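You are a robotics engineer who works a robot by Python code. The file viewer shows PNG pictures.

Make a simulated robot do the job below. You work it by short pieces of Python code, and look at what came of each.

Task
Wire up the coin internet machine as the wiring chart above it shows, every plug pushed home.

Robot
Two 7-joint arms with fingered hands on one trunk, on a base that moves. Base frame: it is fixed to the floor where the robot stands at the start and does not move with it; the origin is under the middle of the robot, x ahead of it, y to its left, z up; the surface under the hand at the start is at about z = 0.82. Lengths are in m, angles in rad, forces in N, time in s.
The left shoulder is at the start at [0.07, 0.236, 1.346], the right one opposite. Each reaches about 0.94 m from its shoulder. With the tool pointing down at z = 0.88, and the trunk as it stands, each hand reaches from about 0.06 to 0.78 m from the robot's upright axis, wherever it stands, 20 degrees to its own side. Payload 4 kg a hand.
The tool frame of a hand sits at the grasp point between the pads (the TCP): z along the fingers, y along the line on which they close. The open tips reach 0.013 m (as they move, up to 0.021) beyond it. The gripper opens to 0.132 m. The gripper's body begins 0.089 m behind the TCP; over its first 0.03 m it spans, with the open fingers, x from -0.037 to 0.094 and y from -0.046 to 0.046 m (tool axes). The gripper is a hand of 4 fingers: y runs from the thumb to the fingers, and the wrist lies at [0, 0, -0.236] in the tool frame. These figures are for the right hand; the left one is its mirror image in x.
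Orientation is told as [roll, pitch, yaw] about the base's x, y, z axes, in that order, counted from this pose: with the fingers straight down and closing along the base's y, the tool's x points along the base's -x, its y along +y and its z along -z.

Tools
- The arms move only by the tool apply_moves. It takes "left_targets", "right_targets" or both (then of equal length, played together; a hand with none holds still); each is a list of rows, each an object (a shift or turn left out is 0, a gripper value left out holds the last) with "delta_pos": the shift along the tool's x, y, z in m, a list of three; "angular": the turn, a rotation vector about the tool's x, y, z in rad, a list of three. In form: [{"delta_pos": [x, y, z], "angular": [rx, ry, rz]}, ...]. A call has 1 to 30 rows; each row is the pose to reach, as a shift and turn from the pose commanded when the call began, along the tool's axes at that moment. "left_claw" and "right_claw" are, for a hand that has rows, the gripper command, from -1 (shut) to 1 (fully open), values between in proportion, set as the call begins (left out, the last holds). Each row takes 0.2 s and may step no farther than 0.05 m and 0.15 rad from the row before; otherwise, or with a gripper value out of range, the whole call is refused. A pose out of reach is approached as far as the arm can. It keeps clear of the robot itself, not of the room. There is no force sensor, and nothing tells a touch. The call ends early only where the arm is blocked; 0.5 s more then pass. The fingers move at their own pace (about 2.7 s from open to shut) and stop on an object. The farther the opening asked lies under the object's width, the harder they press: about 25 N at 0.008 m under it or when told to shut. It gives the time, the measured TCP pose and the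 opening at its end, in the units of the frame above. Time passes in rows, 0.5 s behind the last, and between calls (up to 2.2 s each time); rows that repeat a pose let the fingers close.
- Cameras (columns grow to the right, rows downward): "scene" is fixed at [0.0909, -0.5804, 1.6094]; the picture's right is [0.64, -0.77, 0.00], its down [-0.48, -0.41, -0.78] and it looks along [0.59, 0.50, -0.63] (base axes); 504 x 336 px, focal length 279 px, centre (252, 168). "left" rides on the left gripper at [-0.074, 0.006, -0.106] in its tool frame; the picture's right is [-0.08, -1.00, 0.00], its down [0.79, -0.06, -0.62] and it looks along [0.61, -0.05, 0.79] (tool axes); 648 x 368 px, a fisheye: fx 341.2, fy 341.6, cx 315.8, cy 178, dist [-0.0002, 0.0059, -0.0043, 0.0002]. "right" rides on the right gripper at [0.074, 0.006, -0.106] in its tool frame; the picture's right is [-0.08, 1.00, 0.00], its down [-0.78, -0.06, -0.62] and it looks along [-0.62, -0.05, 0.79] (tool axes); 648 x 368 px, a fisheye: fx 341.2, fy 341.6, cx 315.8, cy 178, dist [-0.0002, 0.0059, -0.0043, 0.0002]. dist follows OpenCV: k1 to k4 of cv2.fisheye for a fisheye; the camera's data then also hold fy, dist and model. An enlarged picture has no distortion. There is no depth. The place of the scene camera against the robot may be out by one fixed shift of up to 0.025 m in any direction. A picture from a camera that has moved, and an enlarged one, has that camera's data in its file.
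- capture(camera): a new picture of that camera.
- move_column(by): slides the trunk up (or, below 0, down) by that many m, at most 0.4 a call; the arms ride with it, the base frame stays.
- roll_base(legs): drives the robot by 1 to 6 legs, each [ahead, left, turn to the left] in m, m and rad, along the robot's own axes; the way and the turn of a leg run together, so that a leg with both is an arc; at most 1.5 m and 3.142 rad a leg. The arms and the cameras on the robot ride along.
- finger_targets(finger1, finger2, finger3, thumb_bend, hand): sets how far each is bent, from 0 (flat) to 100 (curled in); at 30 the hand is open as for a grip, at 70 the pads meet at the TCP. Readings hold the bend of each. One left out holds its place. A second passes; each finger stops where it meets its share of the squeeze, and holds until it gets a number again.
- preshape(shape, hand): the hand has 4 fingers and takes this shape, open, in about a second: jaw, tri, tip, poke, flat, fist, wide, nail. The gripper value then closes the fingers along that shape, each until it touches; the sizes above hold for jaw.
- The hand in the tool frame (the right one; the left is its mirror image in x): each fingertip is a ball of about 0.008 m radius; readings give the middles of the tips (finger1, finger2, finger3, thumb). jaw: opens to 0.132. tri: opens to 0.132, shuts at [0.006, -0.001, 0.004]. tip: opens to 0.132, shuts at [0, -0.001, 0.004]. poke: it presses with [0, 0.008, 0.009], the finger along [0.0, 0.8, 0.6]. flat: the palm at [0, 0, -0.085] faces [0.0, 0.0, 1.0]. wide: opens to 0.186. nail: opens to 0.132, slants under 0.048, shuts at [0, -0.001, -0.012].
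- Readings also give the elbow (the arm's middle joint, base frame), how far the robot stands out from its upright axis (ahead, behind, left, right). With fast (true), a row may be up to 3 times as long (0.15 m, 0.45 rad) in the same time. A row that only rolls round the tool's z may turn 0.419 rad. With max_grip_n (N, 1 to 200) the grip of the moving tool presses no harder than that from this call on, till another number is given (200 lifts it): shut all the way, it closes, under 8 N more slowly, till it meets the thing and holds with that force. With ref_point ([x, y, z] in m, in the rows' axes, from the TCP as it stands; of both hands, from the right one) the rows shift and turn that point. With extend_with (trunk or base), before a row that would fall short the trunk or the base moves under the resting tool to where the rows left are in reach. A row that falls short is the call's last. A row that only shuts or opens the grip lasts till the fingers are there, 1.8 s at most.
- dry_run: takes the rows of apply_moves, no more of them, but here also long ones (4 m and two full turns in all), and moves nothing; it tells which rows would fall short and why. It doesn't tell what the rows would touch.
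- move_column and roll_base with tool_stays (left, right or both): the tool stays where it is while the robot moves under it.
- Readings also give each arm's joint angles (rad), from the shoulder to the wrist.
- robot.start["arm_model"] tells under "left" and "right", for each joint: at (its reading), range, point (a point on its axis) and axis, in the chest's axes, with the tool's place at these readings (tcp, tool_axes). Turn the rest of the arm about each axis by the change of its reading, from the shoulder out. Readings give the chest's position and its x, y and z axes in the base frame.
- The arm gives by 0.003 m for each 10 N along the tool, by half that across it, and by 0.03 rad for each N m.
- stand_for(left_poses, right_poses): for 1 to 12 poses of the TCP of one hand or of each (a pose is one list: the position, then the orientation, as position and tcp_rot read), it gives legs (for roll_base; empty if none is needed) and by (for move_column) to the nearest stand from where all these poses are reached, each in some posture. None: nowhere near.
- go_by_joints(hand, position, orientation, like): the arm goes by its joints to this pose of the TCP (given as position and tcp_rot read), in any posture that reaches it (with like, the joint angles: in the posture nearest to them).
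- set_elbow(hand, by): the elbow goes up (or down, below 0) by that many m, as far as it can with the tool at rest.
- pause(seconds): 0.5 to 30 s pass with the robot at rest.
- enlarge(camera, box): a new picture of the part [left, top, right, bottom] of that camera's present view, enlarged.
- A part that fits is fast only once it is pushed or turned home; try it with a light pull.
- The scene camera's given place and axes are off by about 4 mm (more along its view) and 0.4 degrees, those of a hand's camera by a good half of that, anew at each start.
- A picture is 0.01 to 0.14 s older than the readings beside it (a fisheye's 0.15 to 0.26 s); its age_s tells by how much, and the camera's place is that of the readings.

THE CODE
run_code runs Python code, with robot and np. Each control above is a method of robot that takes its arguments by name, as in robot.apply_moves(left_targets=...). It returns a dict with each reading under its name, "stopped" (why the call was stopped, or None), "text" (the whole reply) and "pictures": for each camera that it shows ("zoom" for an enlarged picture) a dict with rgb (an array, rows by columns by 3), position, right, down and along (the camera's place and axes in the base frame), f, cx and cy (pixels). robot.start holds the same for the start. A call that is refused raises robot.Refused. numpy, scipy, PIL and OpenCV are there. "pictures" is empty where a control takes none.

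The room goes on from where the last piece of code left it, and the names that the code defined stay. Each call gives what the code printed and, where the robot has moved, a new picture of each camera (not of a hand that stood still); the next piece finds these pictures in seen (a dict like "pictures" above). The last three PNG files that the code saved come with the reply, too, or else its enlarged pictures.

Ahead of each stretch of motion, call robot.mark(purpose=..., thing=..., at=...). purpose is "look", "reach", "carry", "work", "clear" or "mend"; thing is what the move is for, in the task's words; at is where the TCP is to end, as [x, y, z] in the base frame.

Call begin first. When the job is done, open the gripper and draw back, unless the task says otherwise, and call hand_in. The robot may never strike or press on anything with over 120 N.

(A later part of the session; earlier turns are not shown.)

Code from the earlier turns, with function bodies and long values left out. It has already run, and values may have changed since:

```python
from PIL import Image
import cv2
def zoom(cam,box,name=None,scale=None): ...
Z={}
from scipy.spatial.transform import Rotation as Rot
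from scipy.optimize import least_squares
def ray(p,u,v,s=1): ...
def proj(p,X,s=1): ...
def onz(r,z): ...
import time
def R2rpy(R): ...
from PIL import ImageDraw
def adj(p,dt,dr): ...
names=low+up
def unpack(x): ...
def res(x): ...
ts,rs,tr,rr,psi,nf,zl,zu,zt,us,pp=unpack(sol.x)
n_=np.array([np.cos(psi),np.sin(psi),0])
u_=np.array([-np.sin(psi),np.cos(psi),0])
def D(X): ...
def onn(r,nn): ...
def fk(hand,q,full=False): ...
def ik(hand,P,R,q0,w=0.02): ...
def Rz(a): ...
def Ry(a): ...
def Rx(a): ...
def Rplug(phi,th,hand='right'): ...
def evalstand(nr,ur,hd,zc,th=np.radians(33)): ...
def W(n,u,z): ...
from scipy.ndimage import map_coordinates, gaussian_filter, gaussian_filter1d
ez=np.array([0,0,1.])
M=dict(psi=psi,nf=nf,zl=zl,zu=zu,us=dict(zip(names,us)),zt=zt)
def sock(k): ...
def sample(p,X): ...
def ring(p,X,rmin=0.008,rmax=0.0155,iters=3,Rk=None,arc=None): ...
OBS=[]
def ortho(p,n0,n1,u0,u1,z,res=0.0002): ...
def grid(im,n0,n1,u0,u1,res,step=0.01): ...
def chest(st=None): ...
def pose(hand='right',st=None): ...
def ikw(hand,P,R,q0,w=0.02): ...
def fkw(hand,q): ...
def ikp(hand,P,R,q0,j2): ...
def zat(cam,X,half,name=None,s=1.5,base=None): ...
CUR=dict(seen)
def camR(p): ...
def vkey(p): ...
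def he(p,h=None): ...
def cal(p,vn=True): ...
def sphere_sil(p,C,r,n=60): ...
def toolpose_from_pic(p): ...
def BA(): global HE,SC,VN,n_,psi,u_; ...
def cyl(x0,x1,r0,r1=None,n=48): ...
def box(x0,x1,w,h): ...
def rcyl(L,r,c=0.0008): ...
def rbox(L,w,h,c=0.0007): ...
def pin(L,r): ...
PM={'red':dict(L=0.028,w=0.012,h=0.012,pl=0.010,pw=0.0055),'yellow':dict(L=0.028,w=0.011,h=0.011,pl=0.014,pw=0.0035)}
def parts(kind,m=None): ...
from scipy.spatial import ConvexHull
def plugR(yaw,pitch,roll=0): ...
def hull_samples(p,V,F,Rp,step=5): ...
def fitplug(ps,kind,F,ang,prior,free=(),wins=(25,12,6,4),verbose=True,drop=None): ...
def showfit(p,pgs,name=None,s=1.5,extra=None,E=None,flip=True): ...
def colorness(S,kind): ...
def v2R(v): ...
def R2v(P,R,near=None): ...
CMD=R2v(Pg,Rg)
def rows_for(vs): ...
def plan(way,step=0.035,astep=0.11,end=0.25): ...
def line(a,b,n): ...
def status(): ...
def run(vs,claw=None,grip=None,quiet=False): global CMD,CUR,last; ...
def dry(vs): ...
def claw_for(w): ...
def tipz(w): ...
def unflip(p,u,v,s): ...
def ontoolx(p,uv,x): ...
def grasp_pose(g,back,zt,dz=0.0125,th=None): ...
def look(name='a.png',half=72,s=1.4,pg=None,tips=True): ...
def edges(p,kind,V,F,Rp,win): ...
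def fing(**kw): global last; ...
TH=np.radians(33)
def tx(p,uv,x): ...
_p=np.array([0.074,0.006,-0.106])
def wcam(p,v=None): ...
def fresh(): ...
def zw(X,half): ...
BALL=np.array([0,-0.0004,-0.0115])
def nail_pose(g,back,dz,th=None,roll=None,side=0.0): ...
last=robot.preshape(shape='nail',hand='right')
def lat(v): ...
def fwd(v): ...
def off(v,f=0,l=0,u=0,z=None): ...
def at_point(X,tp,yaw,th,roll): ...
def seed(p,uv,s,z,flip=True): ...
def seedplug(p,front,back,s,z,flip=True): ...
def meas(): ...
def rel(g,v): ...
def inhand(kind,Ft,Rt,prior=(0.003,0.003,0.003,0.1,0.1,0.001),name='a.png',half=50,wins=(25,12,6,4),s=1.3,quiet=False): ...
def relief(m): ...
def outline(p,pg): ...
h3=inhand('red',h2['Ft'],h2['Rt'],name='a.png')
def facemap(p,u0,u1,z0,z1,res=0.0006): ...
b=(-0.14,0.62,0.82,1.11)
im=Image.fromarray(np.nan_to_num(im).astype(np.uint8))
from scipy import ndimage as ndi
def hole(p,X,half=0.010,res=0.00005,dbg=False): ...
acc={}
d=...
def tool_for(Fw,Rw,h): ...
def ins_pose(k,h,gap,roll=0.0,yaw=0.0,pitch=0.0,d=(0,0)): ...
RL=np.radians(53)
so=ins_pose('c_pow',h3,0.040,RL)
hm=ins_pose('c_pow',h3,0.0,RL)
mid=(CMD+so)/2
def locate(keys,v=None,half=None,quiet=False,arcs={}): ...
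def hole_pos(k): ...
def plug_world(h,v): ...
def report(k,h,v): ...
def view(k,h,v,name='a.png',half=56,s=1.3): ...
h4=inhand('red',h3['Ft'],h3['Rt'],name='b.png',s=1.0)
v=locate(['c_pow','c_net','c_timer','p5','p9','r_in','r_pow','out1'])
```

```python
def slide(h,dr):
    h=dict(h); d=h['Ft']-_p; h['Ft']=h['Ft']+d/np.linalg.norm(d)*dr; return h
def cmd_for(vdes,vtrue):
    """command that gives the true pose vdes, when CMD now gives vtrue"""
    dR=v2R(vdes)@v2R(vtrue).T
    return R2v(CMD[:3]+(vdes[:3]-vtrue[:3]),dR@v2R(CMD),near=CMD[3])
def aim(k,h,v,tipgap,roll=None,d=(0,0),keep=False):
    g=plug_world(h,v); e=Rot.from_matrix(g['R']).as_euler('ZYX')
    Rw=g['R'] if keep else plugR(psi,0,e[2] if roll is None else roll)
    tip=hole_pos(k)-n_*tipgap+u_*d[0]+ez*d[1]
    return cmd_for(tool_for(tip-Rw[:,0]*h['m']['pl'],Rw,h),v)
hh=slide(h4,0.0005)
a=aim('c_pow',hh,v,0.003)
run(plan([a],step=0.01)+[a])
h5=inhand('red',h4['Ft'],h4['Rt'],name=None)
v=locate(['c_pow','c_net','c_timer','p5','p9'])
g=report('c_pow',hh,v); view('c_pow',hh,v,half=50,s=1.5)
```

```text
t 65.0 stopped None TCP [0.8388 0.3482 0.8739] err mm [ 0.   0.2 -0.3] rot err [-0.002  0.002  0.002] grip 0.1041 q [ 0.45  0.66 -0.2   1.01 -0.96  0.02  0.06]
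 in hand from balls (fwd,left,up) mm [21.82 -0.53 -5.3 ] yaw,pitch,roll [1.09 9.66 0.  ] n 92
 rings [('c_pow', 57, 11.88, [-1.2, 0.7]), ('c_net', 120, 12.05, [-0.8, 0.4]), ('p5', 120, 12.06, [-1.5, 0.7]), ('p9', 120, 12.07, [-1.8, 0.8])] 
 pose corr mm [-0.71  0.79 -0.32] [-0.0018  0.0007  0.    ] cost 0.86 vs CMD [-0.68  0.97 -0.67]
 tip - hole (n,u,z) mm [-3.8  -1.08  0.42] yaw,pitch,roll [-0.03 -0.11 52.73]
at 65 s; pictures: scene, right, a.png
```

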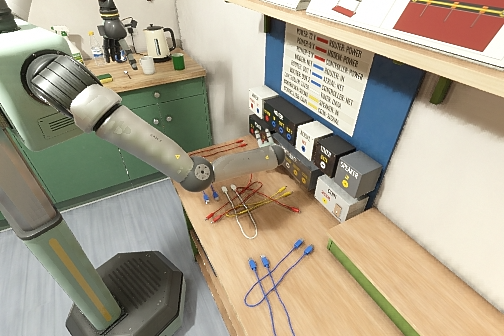

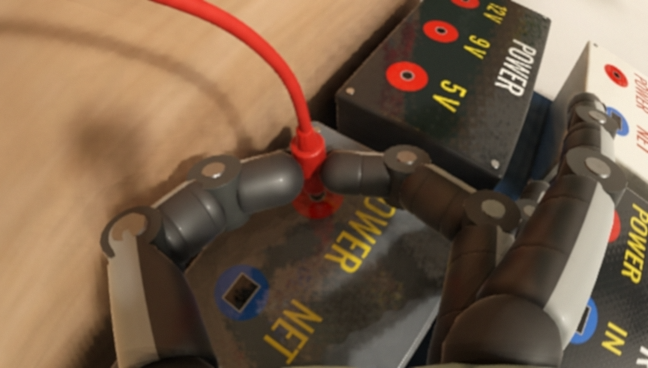

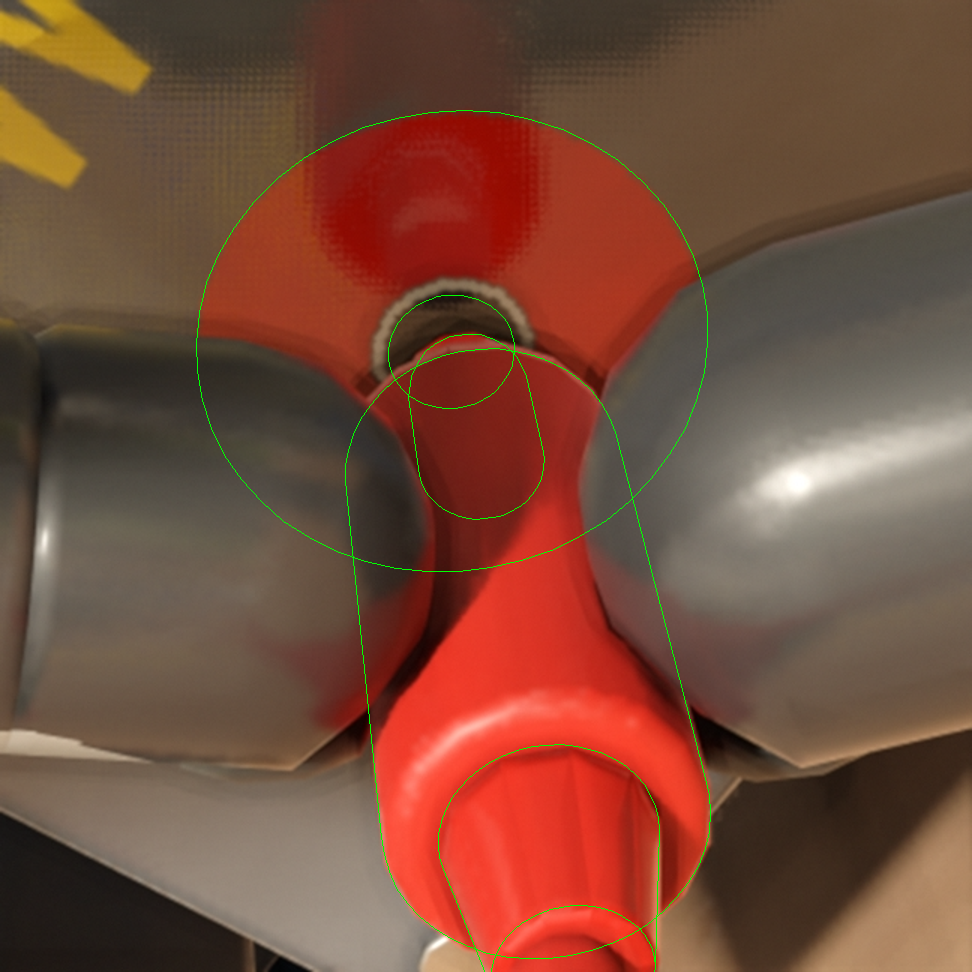

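```python
hh=slide(h5,0.0007)
a=aim('c_pow',hh,v,0.001); b=aim('c_pow',hh,v,-0.0095-0.0015)
robot.mark(purpose='work',thing='red plug into CONTROLLER: POWER',at=b[:3].tolist())
run([a]+line(a,b,5)+[b])
print(last['right_fingertips'])
h6=inhand('red',h5['Ft'],h5['Rt'],name=None)
v=locate(['c_pow','c_net','c_timer','p5','p9'])
g=report('c_pow',h6,v); view('c_pow',h6,v,half=50,s=1.5)
_=zat('scene',sock('c_pow'),14,'b.png',2)
```

```text
t 66.9 stopped None TCP [0.8524 0.3495 0.8731] err mm [-1.5  0.2 -0.5] rot err [ 0.004  0.003 -0.004] grip 0.1046 q [ 0.51  0.65 -0.23  0.93 -0.96  0.03  0.03]
[[0.0224, 0.1027, -0.0129], [-0.0001, 0.0092, -0.0114], [-0.0234, 0.0981, -0.0082], [-0.0004, -0.0141, -0.0127]]
 in hand from balls (fwd,left,up) mm [20.2  -1.13 -7.64] yaw,pitch,roll [-0.16  6.9   0.  ] n 68
 rings [('c_pow', 37, 12.34, [-0.7, -0.3]), ('c_net', 120, 12.16, [-1.1, -0.2]), ('p5', 120, 12.15, [-0.7, -0.0]), ('p9', 120, 12.14, [-0.7, 0.1])] 
 pose corr mm [ 0.39  1.07 -0.03] [-0.0009  0.0003  0.0008] cost 0.53 vs CMD [-1.06  1.3  -0.55]
 tip - hole (n,u,z) mm [ 7.97  1.52 -1.83] yaw,pitch,roll [ 1.21 -2.8  53.01]
at 67 s; pictures: scene, right, a.png, b.png
```

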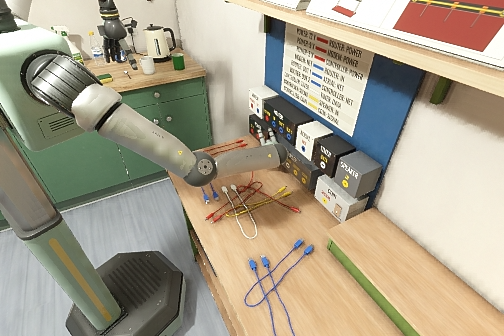

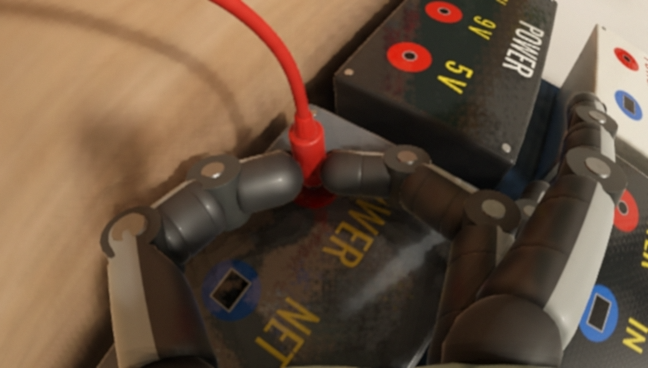

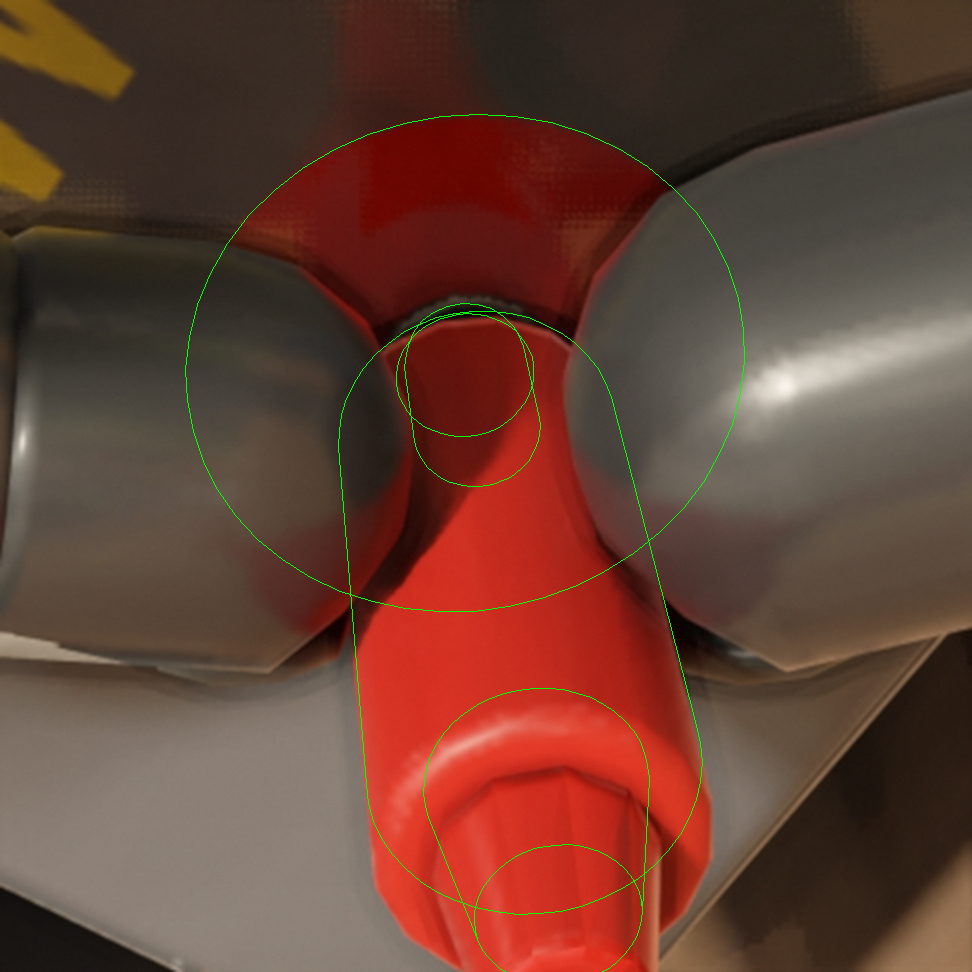

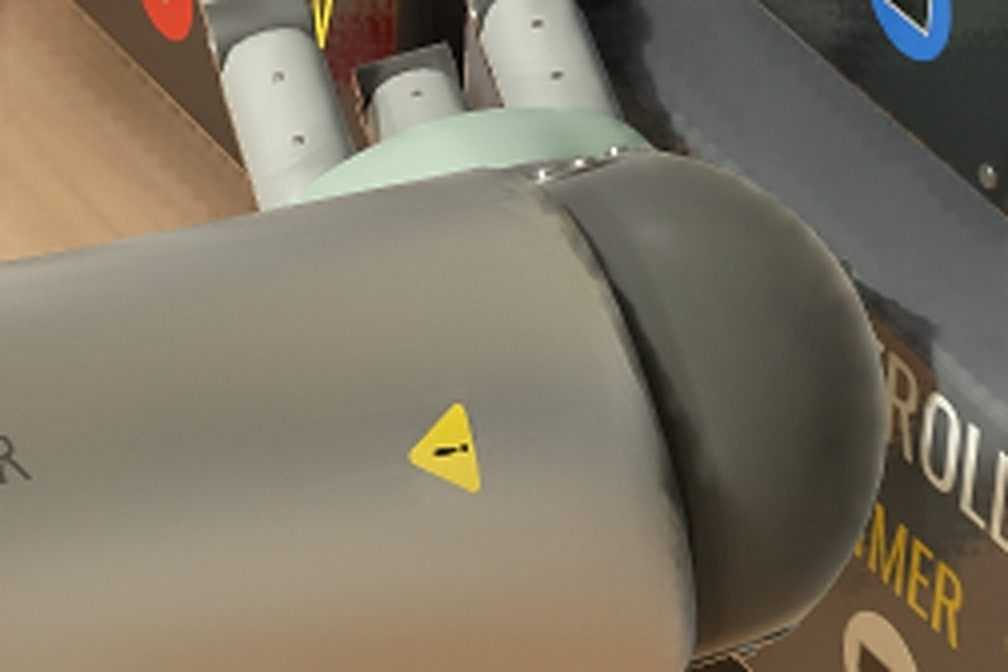

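```python
def grads(p,sig):
    im=np.sqrt(p['rgb'].astype(float)+8)
    gx=np.stack([gaussian_filter(im[...,c],sig,order=(0,1)) for c in range(3)],-1)*sig
    gy=np.stack([gaussian_filter(im[...,c],sig,order=(1,0)) for c in range(3)],-1)*sig
    return gx,gy
def contour_pts(p,V,F,Rp,step=6):
    uv=proj(p,V@Rp.T+F); hv=ConvexHull(uv).vertices; P=uv[np.r_[hv,hv[0]]]
    d=np.diff(P,axis=0); L=np.linalg.norm(d,axis=1); c=np.r_[0,np.cumsum(L)]; s=np.arange(step/2,c[-1],step)
    i=np.clip(np.searchsorted(c,s)-1,0,len(L)-1); t=(s-c[i])/L[i]
    return P[i]+d[i]*t[:,None],np.c_[d[i,1],-d[i,0]]/L[i,None],P
def search(p,kind,F,ang,sg,mask=None,n=(500,250,250),seed=0):
    m=PM[kind]; Vb=parts(kind)[0]; Vr=relief(m)
    if len(Vb)>100: Vb=Vb[::2]
    Vr=Vr[::2]; rng=np.random.default_rng(seed); h,w=p['rgb'].shape[:2]
    col=gaussian_filter(colorness(p['rgb'].astype(float),kind),1.5)
    x0=np.r_[F,ang]; sg=np.array(sg); mu=x0.copy(); C=np.diag(sg**2)
    scale=np.sqrt(ConvexHull(proj(p,Vb@plugR(*ang).T+F)).volume)/200
    for sig,N in zip((5,5,3,3,2,1.5),(400,200,200,150,120,100)):
        gx,gy=grads(p,max(1,sig*scale)); X=rng.multivariate_normal(mu,C,N); X[0]=mu; S=[]
        for x in X:
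            Rp=plugR(*x[3:]); tot=0
            for V,wt in ((Vb,1),(Vr,0.6)):
                q,nr,_=contour_pts(p,V,x[:3],Rp,6*scale); ii=np.round(q[:,1]).astype(int); jj=np.round(q[:,0]).astype(int)
                ok=(ii>=0)&(ii<h)&(jj>=0)&(jj<w); ii,jj,nr,q=ii[ok],jj[ok],nr[ok],q[ok]
                g=np.linalg.norm(gx[ii,jj]*nr[:,:1]+gy[ii,jj]*nr[:,1:],axis=1); gt=np.linalg.norm(-gx[ii,jj]*nr[:,1:]+gy[ii,jj]*nr[:,:1],axis=1)
                qi=np.clip(np.round(q-nr*8*scale).astype(int),0,[w-1,h-1])
                sc=np.tanh(np.maximum(g-1.0*gt,0)/0.5)*(0.25+0.75*np.minimum(1,2*col[qi[:,1],qi[:,0]]))
                if mask is not None: sc=np.where(mask[ii,jj],0.15,sc)
                tot+=wt*sc.sum()/max(len(ok),1)*(1 if wt==1 else 0.6)
            S.append(tot*100-0.5*np.sum(((x-x0)/sg)**2)*0.6)
        S=np.array(S); el=X[np.argsort(-S)[:max(12,N//10)]]; mu=el[:4].mean(0); C=np.cov(el.T)*1.0+np.diag((sg*0.03)**2)
    return mu[:3],mu[3:]
def colorness(S,kind):
    r,g,b=S[...,0],S[...,1],S[...,2]; s=r+g+b+20
    if kind=='red': return np.clip(((r-g-1.0*np.abs(g-b))/s-0.12)/0.18,0,1)
    if kind=='yellow': return np.clip(((g-b-0.8*np.abs(r-g))/s-0.04)/0.14,0,1)
    if kind=='blue': return np.clip((b-r)/s/0.2+0.15,0,1)
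    if kind=='white': return np.clip((b/(r+1)-0.6)/0.2,0,1)*np.clip(b/110,0,1)
def inhand(kind,Ft,Rt,prior=(0.003,0.002,0.003,0.06,0.1,0.001),name='a.png',half=54,wins=(8,6,4),s=1.2,quiet=False,coarse=True):
    v=np.r_[0,0,0,0,TH,0]; R=v2R(v); F=R@Ft; a=Rot.from_matrix(R@Rt).as_euler('ZYX'); ang=np.array([a[0],-a[1],a[2]])
    p=wcam(zat('right',F-(R@Rt)[:,0]*0.018,half,base=wcam(CUR['right'],v)),v)
    tips=np.array(last['right_fingertips'])@R.T; mask=np.zeros(p['rgb'].shape[:2],np.uint8)
    for i,r,sg in ((1,0.0086,1),(3,0.0102,-1)):
        pts=np.vstack([proj(p,sphere_sil(p,c,r)) for c in (tips[i],tips[i]+R@np.array([0,sg*0.02,-0.008]))])
        cv2.fillConvexPoly(mask,cv2.convexHull(np.int32(pts)),1)
    mask=mask>0
    def drop(E):
        q=np.clip(np.round(E).astype(int),0,mask.shape[0]-1); return mask[q[:,1],q[:,0]]
    if coarse: F,ang=search(p,kind,F,ang,prior,mask)
    g=fitplug([p],kind,F,ang,list(prior),wins=wins,drop=drop,verbose=False)
    g['Ft']=R.T@g['F']; g['Rt']=R.T@g['R']; g['p']=p
    if not quiet: print(' in hand from balls (fwd,left,up) mm',((g['F']-R@BALL)*1000).round(2),'yaw,pitch,roll',np.degrees(g['ang']).round(2),'n',len(g['E'][0]))
    if name: showfit(p,[g],name,s,E=g['E'][0])
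    return g
t0=time.time()
h6=inhand('red',h5['Ft']-h5['Rt'][:,0]*0.004,h5['Rt'],name='a.png'); print(time.time()-t0)
g=report('c_pow',h6,v)
```

```text
in hand from balls (fwd,left,up) mm [16.46 -0.9  -6.47] yaw,pitch,roll [ 0.34 11.79 -0.  ] n 116
6.259288787841797
 tip - hole (n,u,z) mm [ 4.49 -0.3   0.04] yaw,pitch,roll [-2.4   0.54 53.02]
at 67 s; pictures: a.png
```

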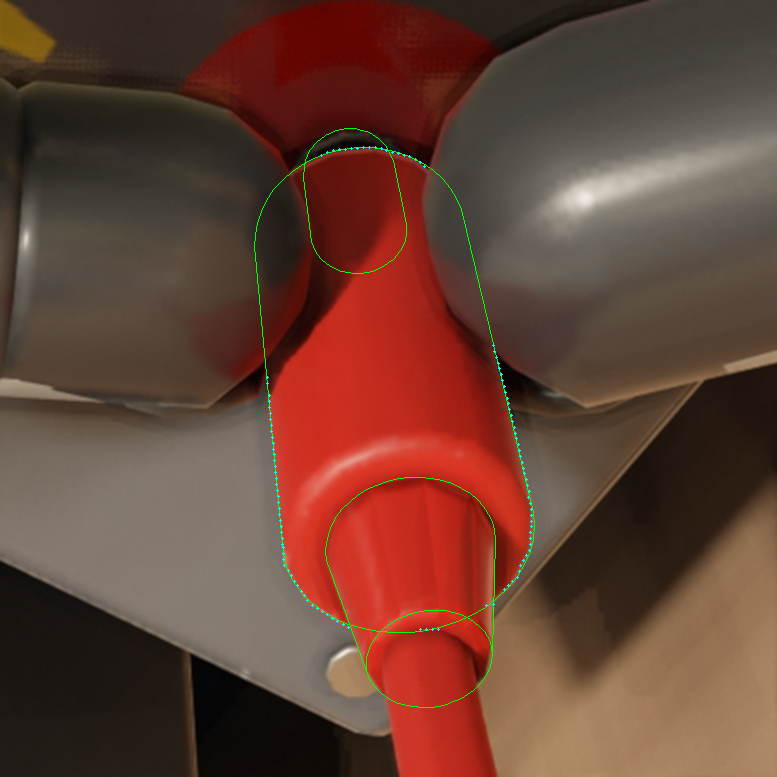

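```python
b=CMD.copy(); e=b.copy(); e[:3]+=n_*0.0060
run([b,b]+line(b,e,4)+[e],claw=-1,grip=30)
print(last['right_fingertips'],last['right_bend'])
h7=inhand('red',h6['Ft'],h6['Rt'],name='a.png')
v=locate(['c_net','c_timer','p5','p9'])
g=report('c_pow',h7,v)
```

```text
t 68.6 stopped None TCP [0.8544 0.3488 0.874 ] err mm [-5.5 -0.5  0.4] rot err [0.    0.003 0.002] grip 0.0025 q [ 0.54  0.64 -0.25  0.89 -0.96  0.04  0.02]
[[0.0235, 0.0835, 0.0016], [-0.0001, 0.0092, -0.0114], [-0.0231, 0.0885, -0.0016], [-0.0004, -0.0139, -0.0113]] [20.0, 74.0, 16.0, 88.0]
 in hand from balls (fwd,left,up) mm [15.23 -0.7  -6.54] yaw,pitch,roll [ 1.43 11.52  0.01] n 118
 rings [('c_net', 120, 12.19, [-1.6, 0.9]), ('p5', 120, 12.19, [-0.6, 0.6]), ('p9', 120, 12.21, [-0.2, 0.6])] 
 pose corr mm [ 0.74  1.51 -1.09] [ 0.0012 -0.0004 -0.0005] cost 1.01 vs CMD [-4.71  1.02 -0.71]
 tip - hole (n,u,z) mm [ 5.63 -0.33  0.27] yaw,pitch,roll [-1.31  1.28 53.18]
at 69 s; pictures: scene, right, a.png
```

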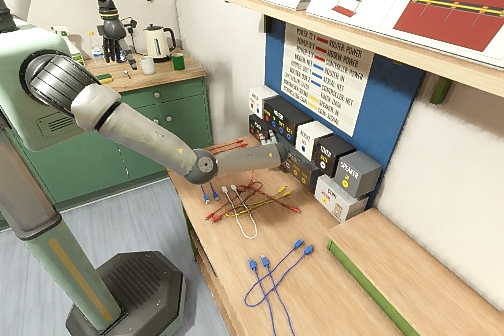

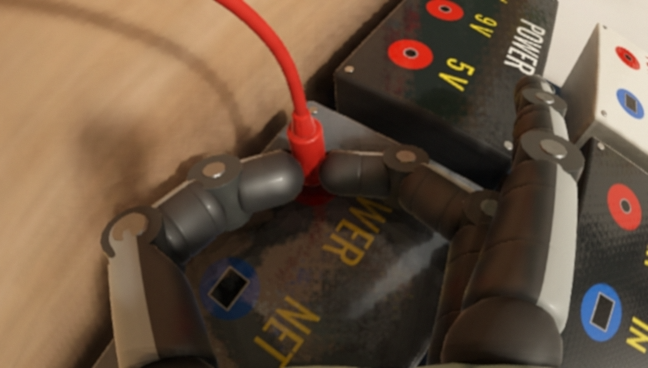

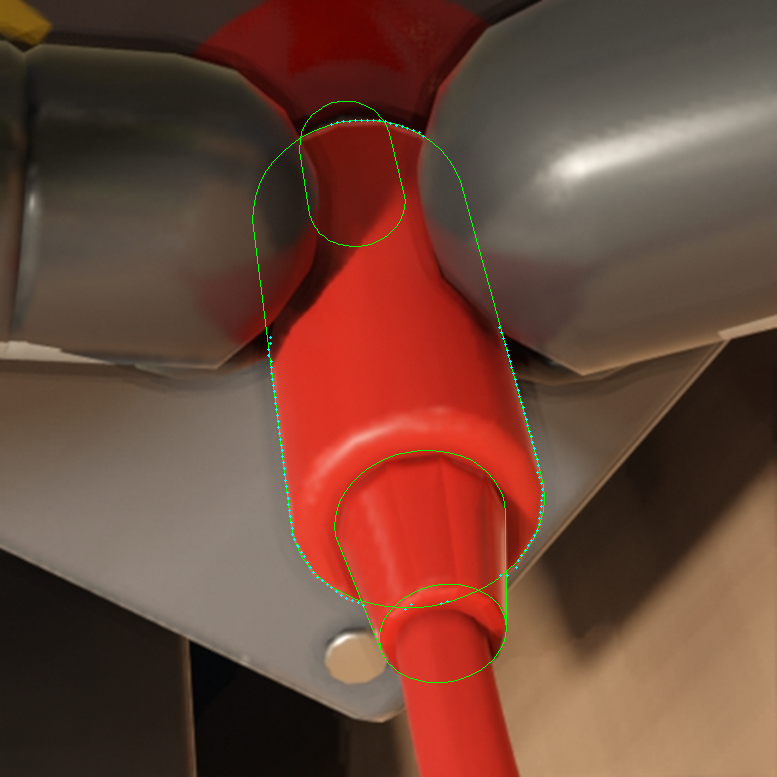

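```python
b=CMD.copy()
def sh(v,dn=0,du=0,dz=0):
    w=np.array(v,float); w[:3]+=n_*dn+u_*du+ez*dz; return w
r_=0.0012
way=[sh(b,0,-r_,0),sh(b,0,0,r_),sh(b,0,r_,0),sh(b,0,0,-r_),sh(b,0,-r_,0),sh(b,0,-0.0003,0.0003),sh(b,0,-0.0003,0.0003)]
run(way)
print(last['right_fingertips'],last['right_bend'])
h8=inhand('red',h7['Ft'],h7['Rt'],name='a.png')
v=locate(['c_net','c_timer','p5','p9'])
g=report('c_pow',h8,v)
R=v2R(v); print('tips n',[D(v[:3]+R@np.array(t)).round(4) for t in last['right_fingertips']])
```

```text
t 70.1 stopped None TCP [0.856  0.3482 0.8727] err mm [-3.8 -0.7 -1.2] rot err [ 0.003 -0.001  0.003] grip 0.0024 q [ 0.54  0.64 -0.25  0.88 -0.96  0.05  0.01]
[[0.023, 0.0779, 0.0034], [-0.0001, 0.0092, -0.0114], [-0.0231, 0.0885, -0.0016], [-0.0004, -0.0139, -0.0113]] [26.0, 74.0, 16.0, 88.0]
 in hand from balls (fwd,left,up) mm [15.18 -0.7  -6.54] yaw,pitch,roll [ 1.49 11.59  0.01] n 121
 rings [('c_net', 120, 12.07, [-2.0, -0.1]), ('p5', 120, 12.08, [-2.3, 0.1]), ('p9', 120, 12.09, [-2.5, 0.2])] 
 pose corr mm [-0.24  2.02  0.12] [-0.0016  0.0006  0.0002] cost 1.03 vs CMD [-4.08  1.28 -1.1 ]
 tip - hole (n,u,z) mm [ 6.21 -0.35  0.27] yaw,pitch,roll [-1.23  1.58 53.24]
tips n [array([0.8372, 0.4071, 0.9279]), array([0.8515, 0.3474, 0.8866]), array([0.8778, 0.3948, 0.9496]), array([0.8514, 0.3335, 0.8681])]
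at 70 s; pictures: scene, a.png
```

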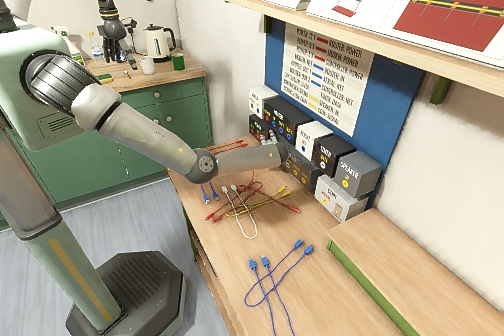

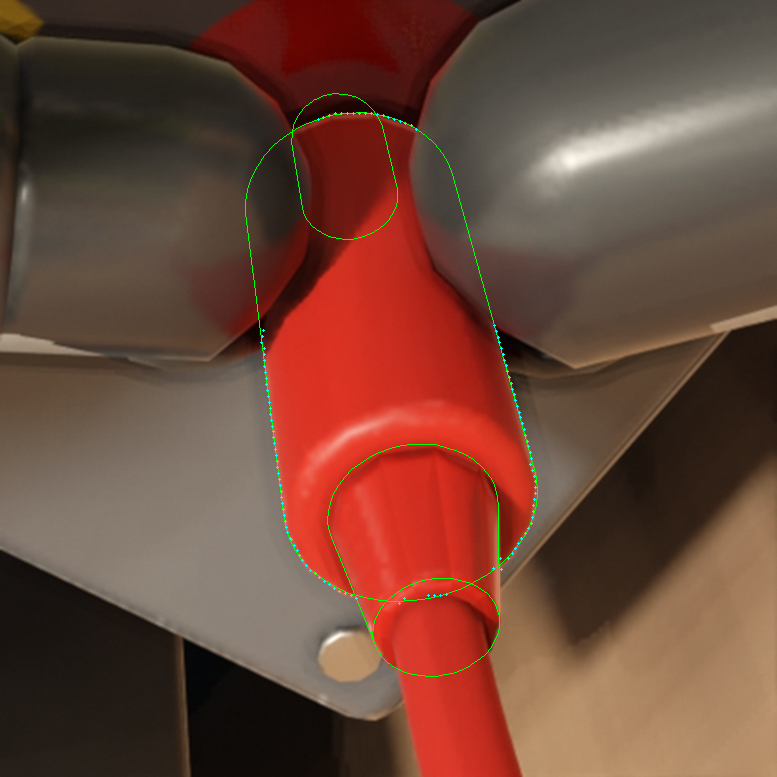

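```python
b=CMD.copy()
def depth(k,h,keys,name=None,coarse=False):
    h=inhand(h['kind'],h['Ft'],h['Rt'],name=name,coarse=coarse,wins=(12,8,6,4))
    v=locate(keys,quiet=True); print(' vs CMD',(D(v[:3]-CMD[:3])*1000).round(2)); g=report(k,h,v); return h,v,D(g['F']-sock(k))[0]
KS=['c_net','p5','p9']
w=sh(b,0,0.0014,-0.0011); run([w,w,w]); h9,v,gap=depth('c_pow',h8,KS)
if gap<-0.0015:
    w=sh(b,0,-0.0012,0.0009); run([w,w,w]); h9,v,gap=depth('c_pow',h9,KS,name='a.png')
```

```text
t 70.8 stopped None TCP [0.8561 0.3486 0.8725] err mm [-3.7 -1.8 -0.3] rot err [0.006 0.    0.001] grip 0.0024 q [ 0.54  0.64 -0.25  0.88 -0.96  0.05  0.01]
 in hand from balls (fwd,left,up) mm [15.07 -0.69 -6.44] yaw,pitch,roll [ 1.5  11.92  0.01] n 120
 vs CMD [-3.04 -0.02 -0.  ]
 tip - hole (n,u,z) mm [ 7.16 -0.42  0.33] yaw,pitch,roll [-1.61  1.65 53.33]
t 71.5 stopped None TCP [0.8563 0.348  0.8731] err mm [-3.5  0.3 -1.7] rot err [0.003 0.004 0.003] grip 0.0022 q [ 0.54  0.64 -0.25  0.89 -0.96  0.05  0.02]
 in hand from balls (fwd,left,up) mm [15.25 -0.73 -6.92] yaw,pitch,roll [ 1.56 10.27  0.01] n 117
 vs CMD [-2.95  2.08 -1.51]
 tip - hole (n,u,z) mm [ 7.35 -0.3   0.29] yaw,pitch,roll [-0.18  0.57 53.23]
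at 72 s; pictures: scene, a.png
```

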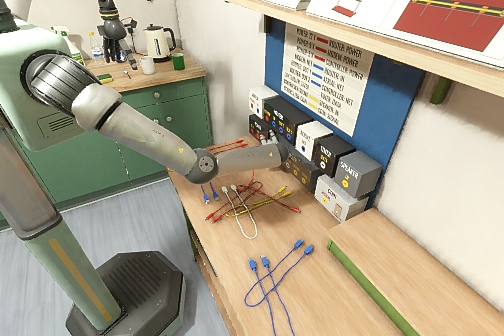

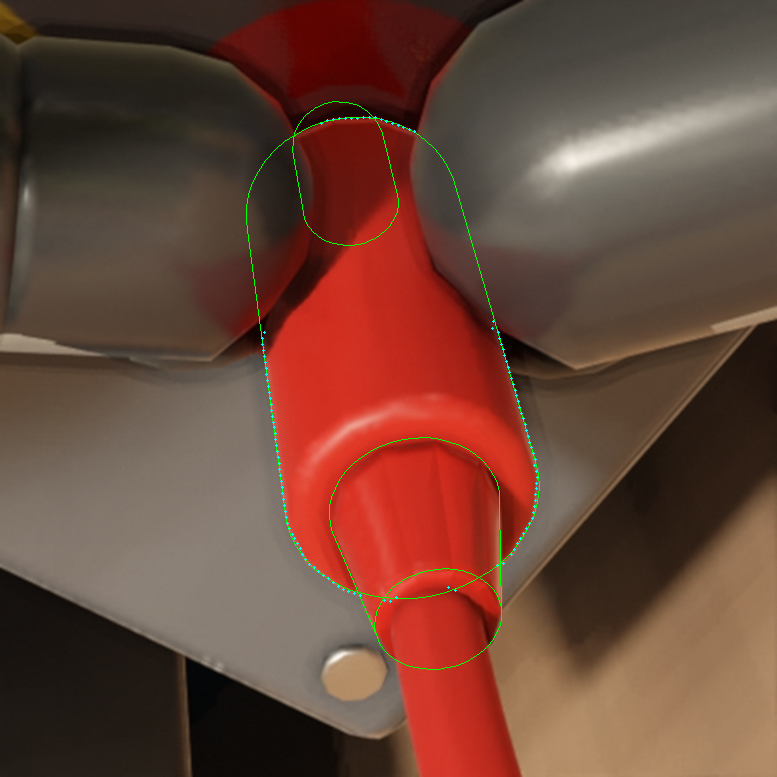

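```python
way=[sh(b,0.001,-0.0005,0.0004),sh(b,0.002,0.0002,-0.0002),sh(b,0.003,0.0008,-0.0006),sh(b,0.003,0.0014,-0.0011),sh(b,0.003,0.0014,-0.0011),sh(b,0.003,0.0006,-0.0005),sh(b,0.003,0.0006,-0.0005)]
run(way); h9,v,gap=depth('c_pow',h9,KS+['c_timer'],name='a.png')
```

```text
t 73.0 stopped None TCP [0.8594 0.3493 0.873 ] err mm [-3.4 -0.2 -0.4] rot err [0.002 0.001 0.002] grip 0.002 q [ 0.56  0.64 -0.26  0.86 -0.96  0.05  0.  ]
 in hand from balls (fwd,left,up) mm [15.04 -0.71 -6.5 ] yaw,pitch,roll [ 1.71 11.67  0.01] n 119
 vs CMD [-3.34  0.73 -0.49]
 tip - hole (n,u,z) mm [ 9.82 -0.37  0.41] yaw,pitch,roll [-1.26  1.7  53.36]
at 73 s; pictures: scene, a.png
```

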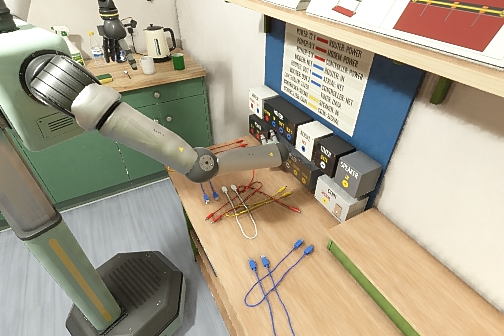

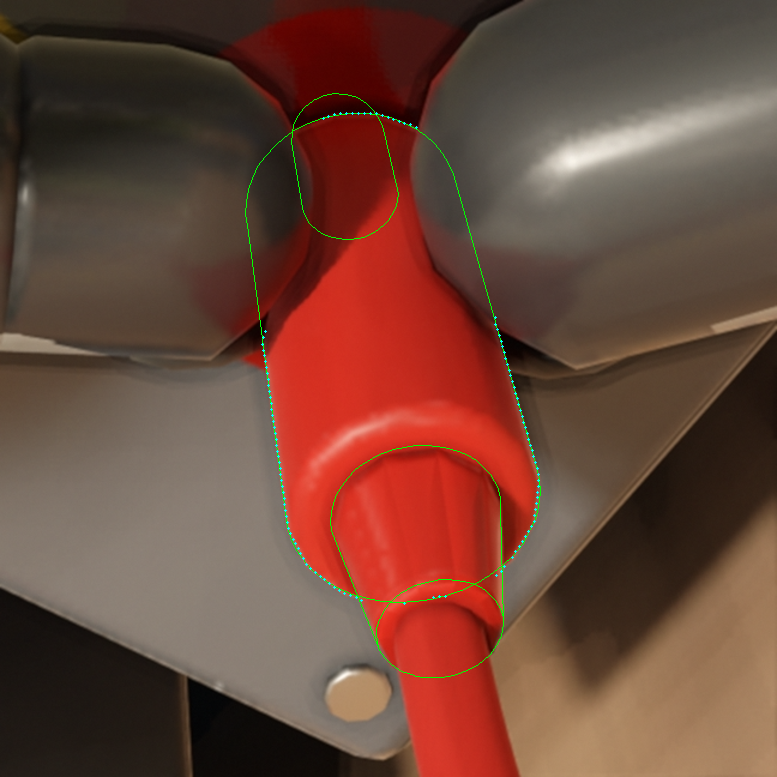

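```python
way=[sh(b,0.004,0.0010,-0.0008),sh(b,0.005,0.0014,-0.0011),sh(b,0.005,0.0014,-0.0011)]
run(way); h9,v,gap=depth('c_pow',h9,KS+['c_timer'],name='a.png')
```

```text
t 73.7 stopped None TCP [0.8595 0.3493 0.873 ] err mm [-5.3 -1.1  0.2] rot err [ 0.003 -0.001  0.005] grip 0.0021 q [ 0.56  0.64 -0.26  0.85 -0.96  0.06  0.  ]
 in hand from balls (fwd,left,up) mm [15.   -0.68 -6.46] yaw,pitch,roll [ 1.68 11.66  0.01] n 116
 vs CMD [-5.16 -0.09 -0.02]
 tip - hole (n,u,z) mm [ 9.97 -0.37  0.36] yaw,pitch,roll [-1.14  1.77 53.4 ]
at 74 s; pictures: scene, a.png
```

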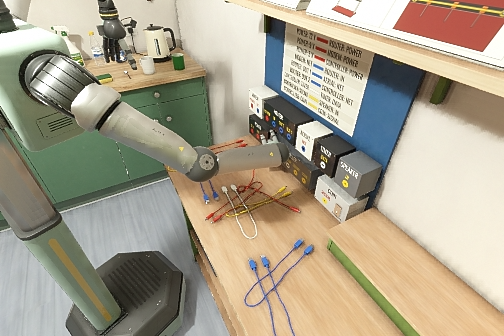

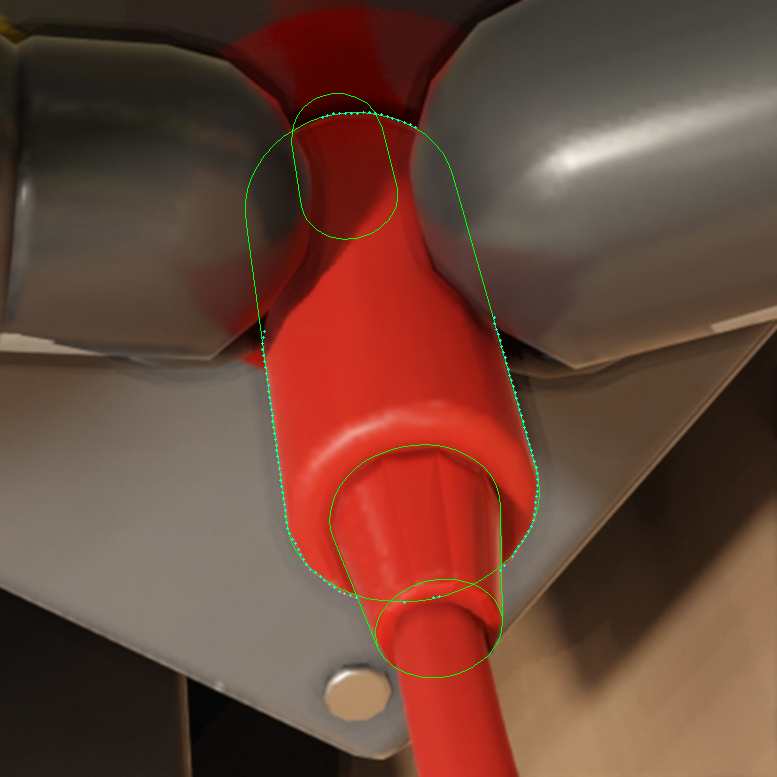

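```python
b=CMD.copy()
robot.mark(purpose='work',thing='light pull on the plug in CONTROLLER: POWER',at=sh(b,-0.0056)[:3].tolist())
w=sh(b,-0.0056,-0.0010,0.0007)
run(line(b,w,2)+[w]); h9,v,gap=depth('c_pow',h9,KS)
# let go and draw back
def upv(v): return Rz(v[3])@Rx(v[5])@ez
w1=sh(w,0.0008)
r1=sh(w1,-0.018); r1[:3]+=upv(w1)*0.004
r2=sh(w1,-0.045); r2[:3]+=upv(w1)*0.030+ez*0.01; r2[5]=np.radians(35)
robot.mark(purpose='clear',thing='red plug in CONTROLLER: POWER',at=r2[:3].tolist())
run([w1,w1],claw=claw_for(0.020),quiet=True)
run(plan([r1,r2],step=0.012))
v=locate(['c_pow','c_net','p5','p9','c_timer'])
p=wcam(zat('right',sock('c_pow')-n_*0.02,60,base=wcam(CUR['right'],v)),v)
g=fitplug([p],'red',hole_pos('c_pow'),[psi,0,0],[0.003,0.001,0.001,0.03,0.03,0.001],wins=(12,8,6,4)); print(D(g['F']-hole_pos('c_pow'))*1000)
showfit(p,[g],'a.png',1.2)
_=zoom('scene',[190,160,322,248],'b.png',2)
```

```text
t 74.4 stopped None TCP [0.8594 0.3492 0.8731] err mm [ 0.2 -0.1 -0.4] rot err [ 0.003  0.    -0.002] grip 0.002 q [ 0.54  0.64 -0.25  0.88 -0.96  0.05  0.01]
 in hand from balls (fwd,left,up) mm [15.05 -0.72 -6.59] yaw,pitch,roll [ 1.67 11.32  0.01] n 121
 vs CMD [ 0.14  0.9  -0.45]
 tip - hole (n,u,z) mm [ 9.69 -0.36  0.46] yaw,pitch,roll [-1.2   1.48 53.29]
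t 78.2 stopped None TCP [0.8162 0.3258 0.9018] err mm [1.9 0.3 0.2] rot err [-0.003  0.003 -0.   ] grip 0.0202 q [ 0.39  0.75 -0.2   1.36 -1.04 -0.35  0.25]
 rings [('c_pow', 98, 11.96, [-1.0, 1.9]), ('c_net', 56, 12.03, [-0.4, 2.0]), ('p5', 120, 12.0, [-1.9, 1.5]), ('p9', 120, 12.02, [-2.3, 1.3])] 
 pose corr mm [-1.76  0.36 -0.88] [ 0.003  -0.0004 -0.0012] cost 1.32 vs CMD [ 0.16  0.7  -0.71]
red F [0.8693 0.3483 0.8725] yaw,pitch,roll deg [-1.14  1.75  0.  ] {} sd [0.56 0.08 0.26] [0.29 0.44 0.06] n [122] cost 3.2
[ 1.0061 -0.0206 -0.2651]
at 78 s; pictures: scene, right, a.png, b.png
```

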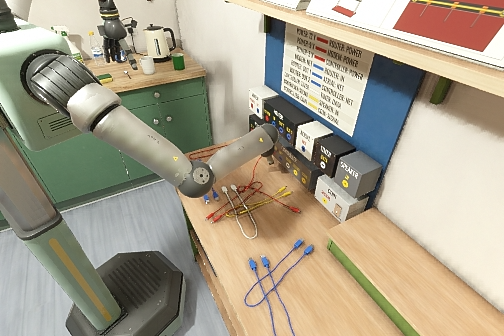

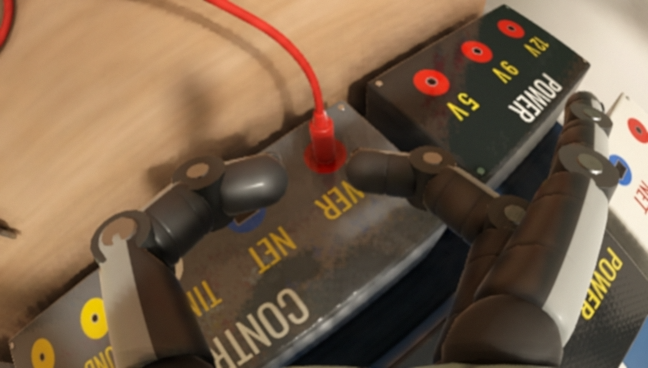

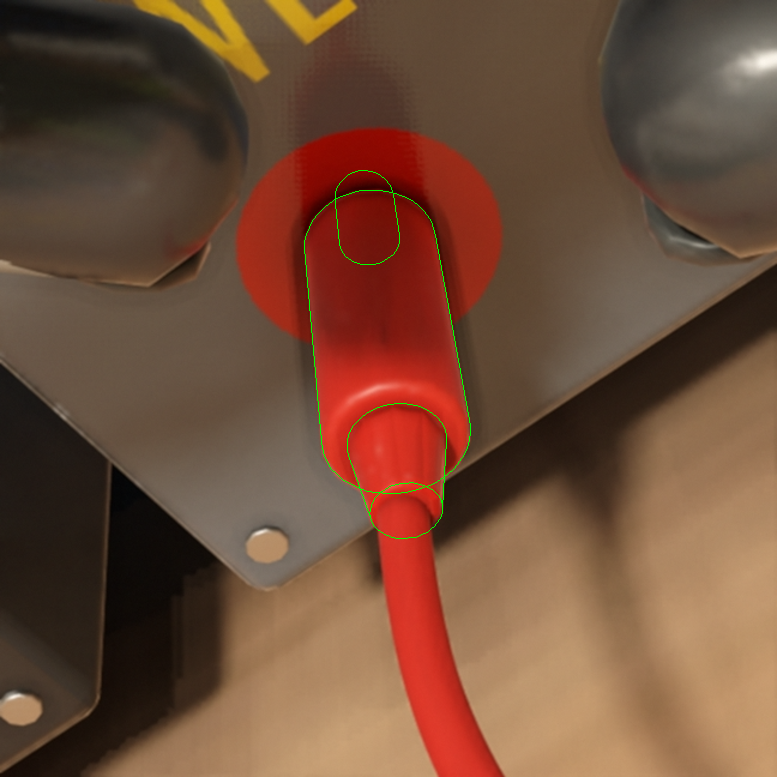

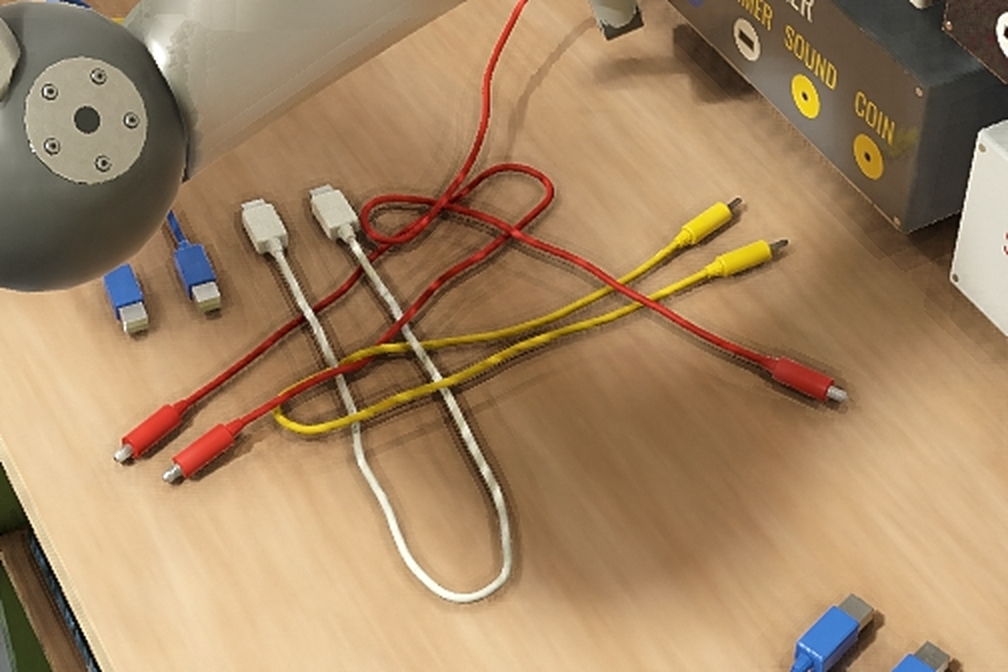

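```python
ZP=0.8255
def zs(X,half=14): return cal(zat('scene',X,half,base=cal(CUR['scene'])))
CUR['scene']=seen['scene']
ps_=cal(zoom('scene',[190,160,322,248]))
F,ang=seedplug(ps_,(828,389),(780,369),2,ZP,flip=False); print(D(F),np.degrees(ang[0]-psi))
p=zs(F); F,ang=search(p,'red',F,ang,[0.003,0.003,0.0005,0.15,0.01,0.001])
gA1=fitplug([p],'red',F,ang,[0.005,0.005,0.0005,0.2,0.01,0.001],wins=(6,4,3)); i1=showfit(p,[gA1],None,1.2)
# blue and white sizes from the start pictures
PM['blue']=dict(L=0.029,w=0.0165,h=0.013,pl=0.012,pw=0.0117,ph=0.008,rl=0.008,r0=0.004,r1=0.0028)
PM['white']=dict(L=0.026,w=0.018,h=0.009,pl=0.012,pw=0.012,ph=0.0045,rl=0.008,r0=0.0038,r1=0.0028)
x3=cal(Z['x3']); c3=cal(Z['c3']); r1=cal(Z['r1'])
F,ang=seedplug(c3,(334,272),(358,355),2,0.826,flip=False)
F,ang=search(r1,'blue',F,ang,[0.003,0.003,0.0005,0.1,0.01,0.001])
gb=fitplug([r1,c3],'blue',F,ang,[0.005,0.005,0.003,0.2,0.01,0.01],free=('L','w','h'),wins=(8,6,4,3))
c2=cal(Z['c2']); r2=cal(Z['r2'])
F,ang=seedplug(c2,(324,103),(342,143),2,0.824,flip=False)
F,ang=search(r2,'white',F,ang,[0.003,0.003,0.0005,0.1,0.01,0.001])
gw=fitplug([r2,c2],'white',F,ang,[0.005,0.005,0.003,0.2,0.01,0.01],free=('L','w','h'),wins=(8,6,4,3))
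def cropfit(p,g,r=45,s=5):
    uv=proj(p,g['F']-0.01*g['R'][:,0])[0]; im=showfit(p,[g],None,s,flip=False); return np.array(im.crop([int(x*s) for x in (uv[0]-r,uv[1]-r)]+[int(uv[0]*s-r*s)+2*r*s,int(uv[1]*s-r*s)+2*r*s]).resize((450,450)))
i1.save('a.png')
Image.fromarray(np.vstack([np.hstack([cropfit(r1,gb),cropfit(c3,gb)]),np.hstack([cropfit(r2,gw),cropfit(c2,gw)])])).save('b.png')
```

```text
[0.7851 0.0398 0.8255] -59.54060570072549
red F [0.7852 0.0381 0.8253] yaw,pitch,roll deg [-63.25   0.68   0.02] {} sd [0.52 0.34 0.5 ] [1.22 0.57 0.06] n [45] cost 1.1
blue F [ 0.5697 -0.0701  0.8268] yaw,pitch,roll deg [81.37  0.17  0.01] {'L': np.float64(27.53), 'w': np.float64(14.85), 'h': np.float64(11.66)} sd [0.6  0.48 1.07] [1.87 0.57 0.57] n [30, 29] cost 3.4
white F [0.6301 0.2817 0.8246] yaw,pitch,roll deg [85.83  0.02  0.  ] {'L': np.float64(26.5), 'w': np.float64(16.6), 'h': np.float64(9.3)} sd [1.58 1.43 2.15] [2.62 0.57 0.57] n [20, 19] cost 0.9
at 78 s; pictures: a.png, b.png
```

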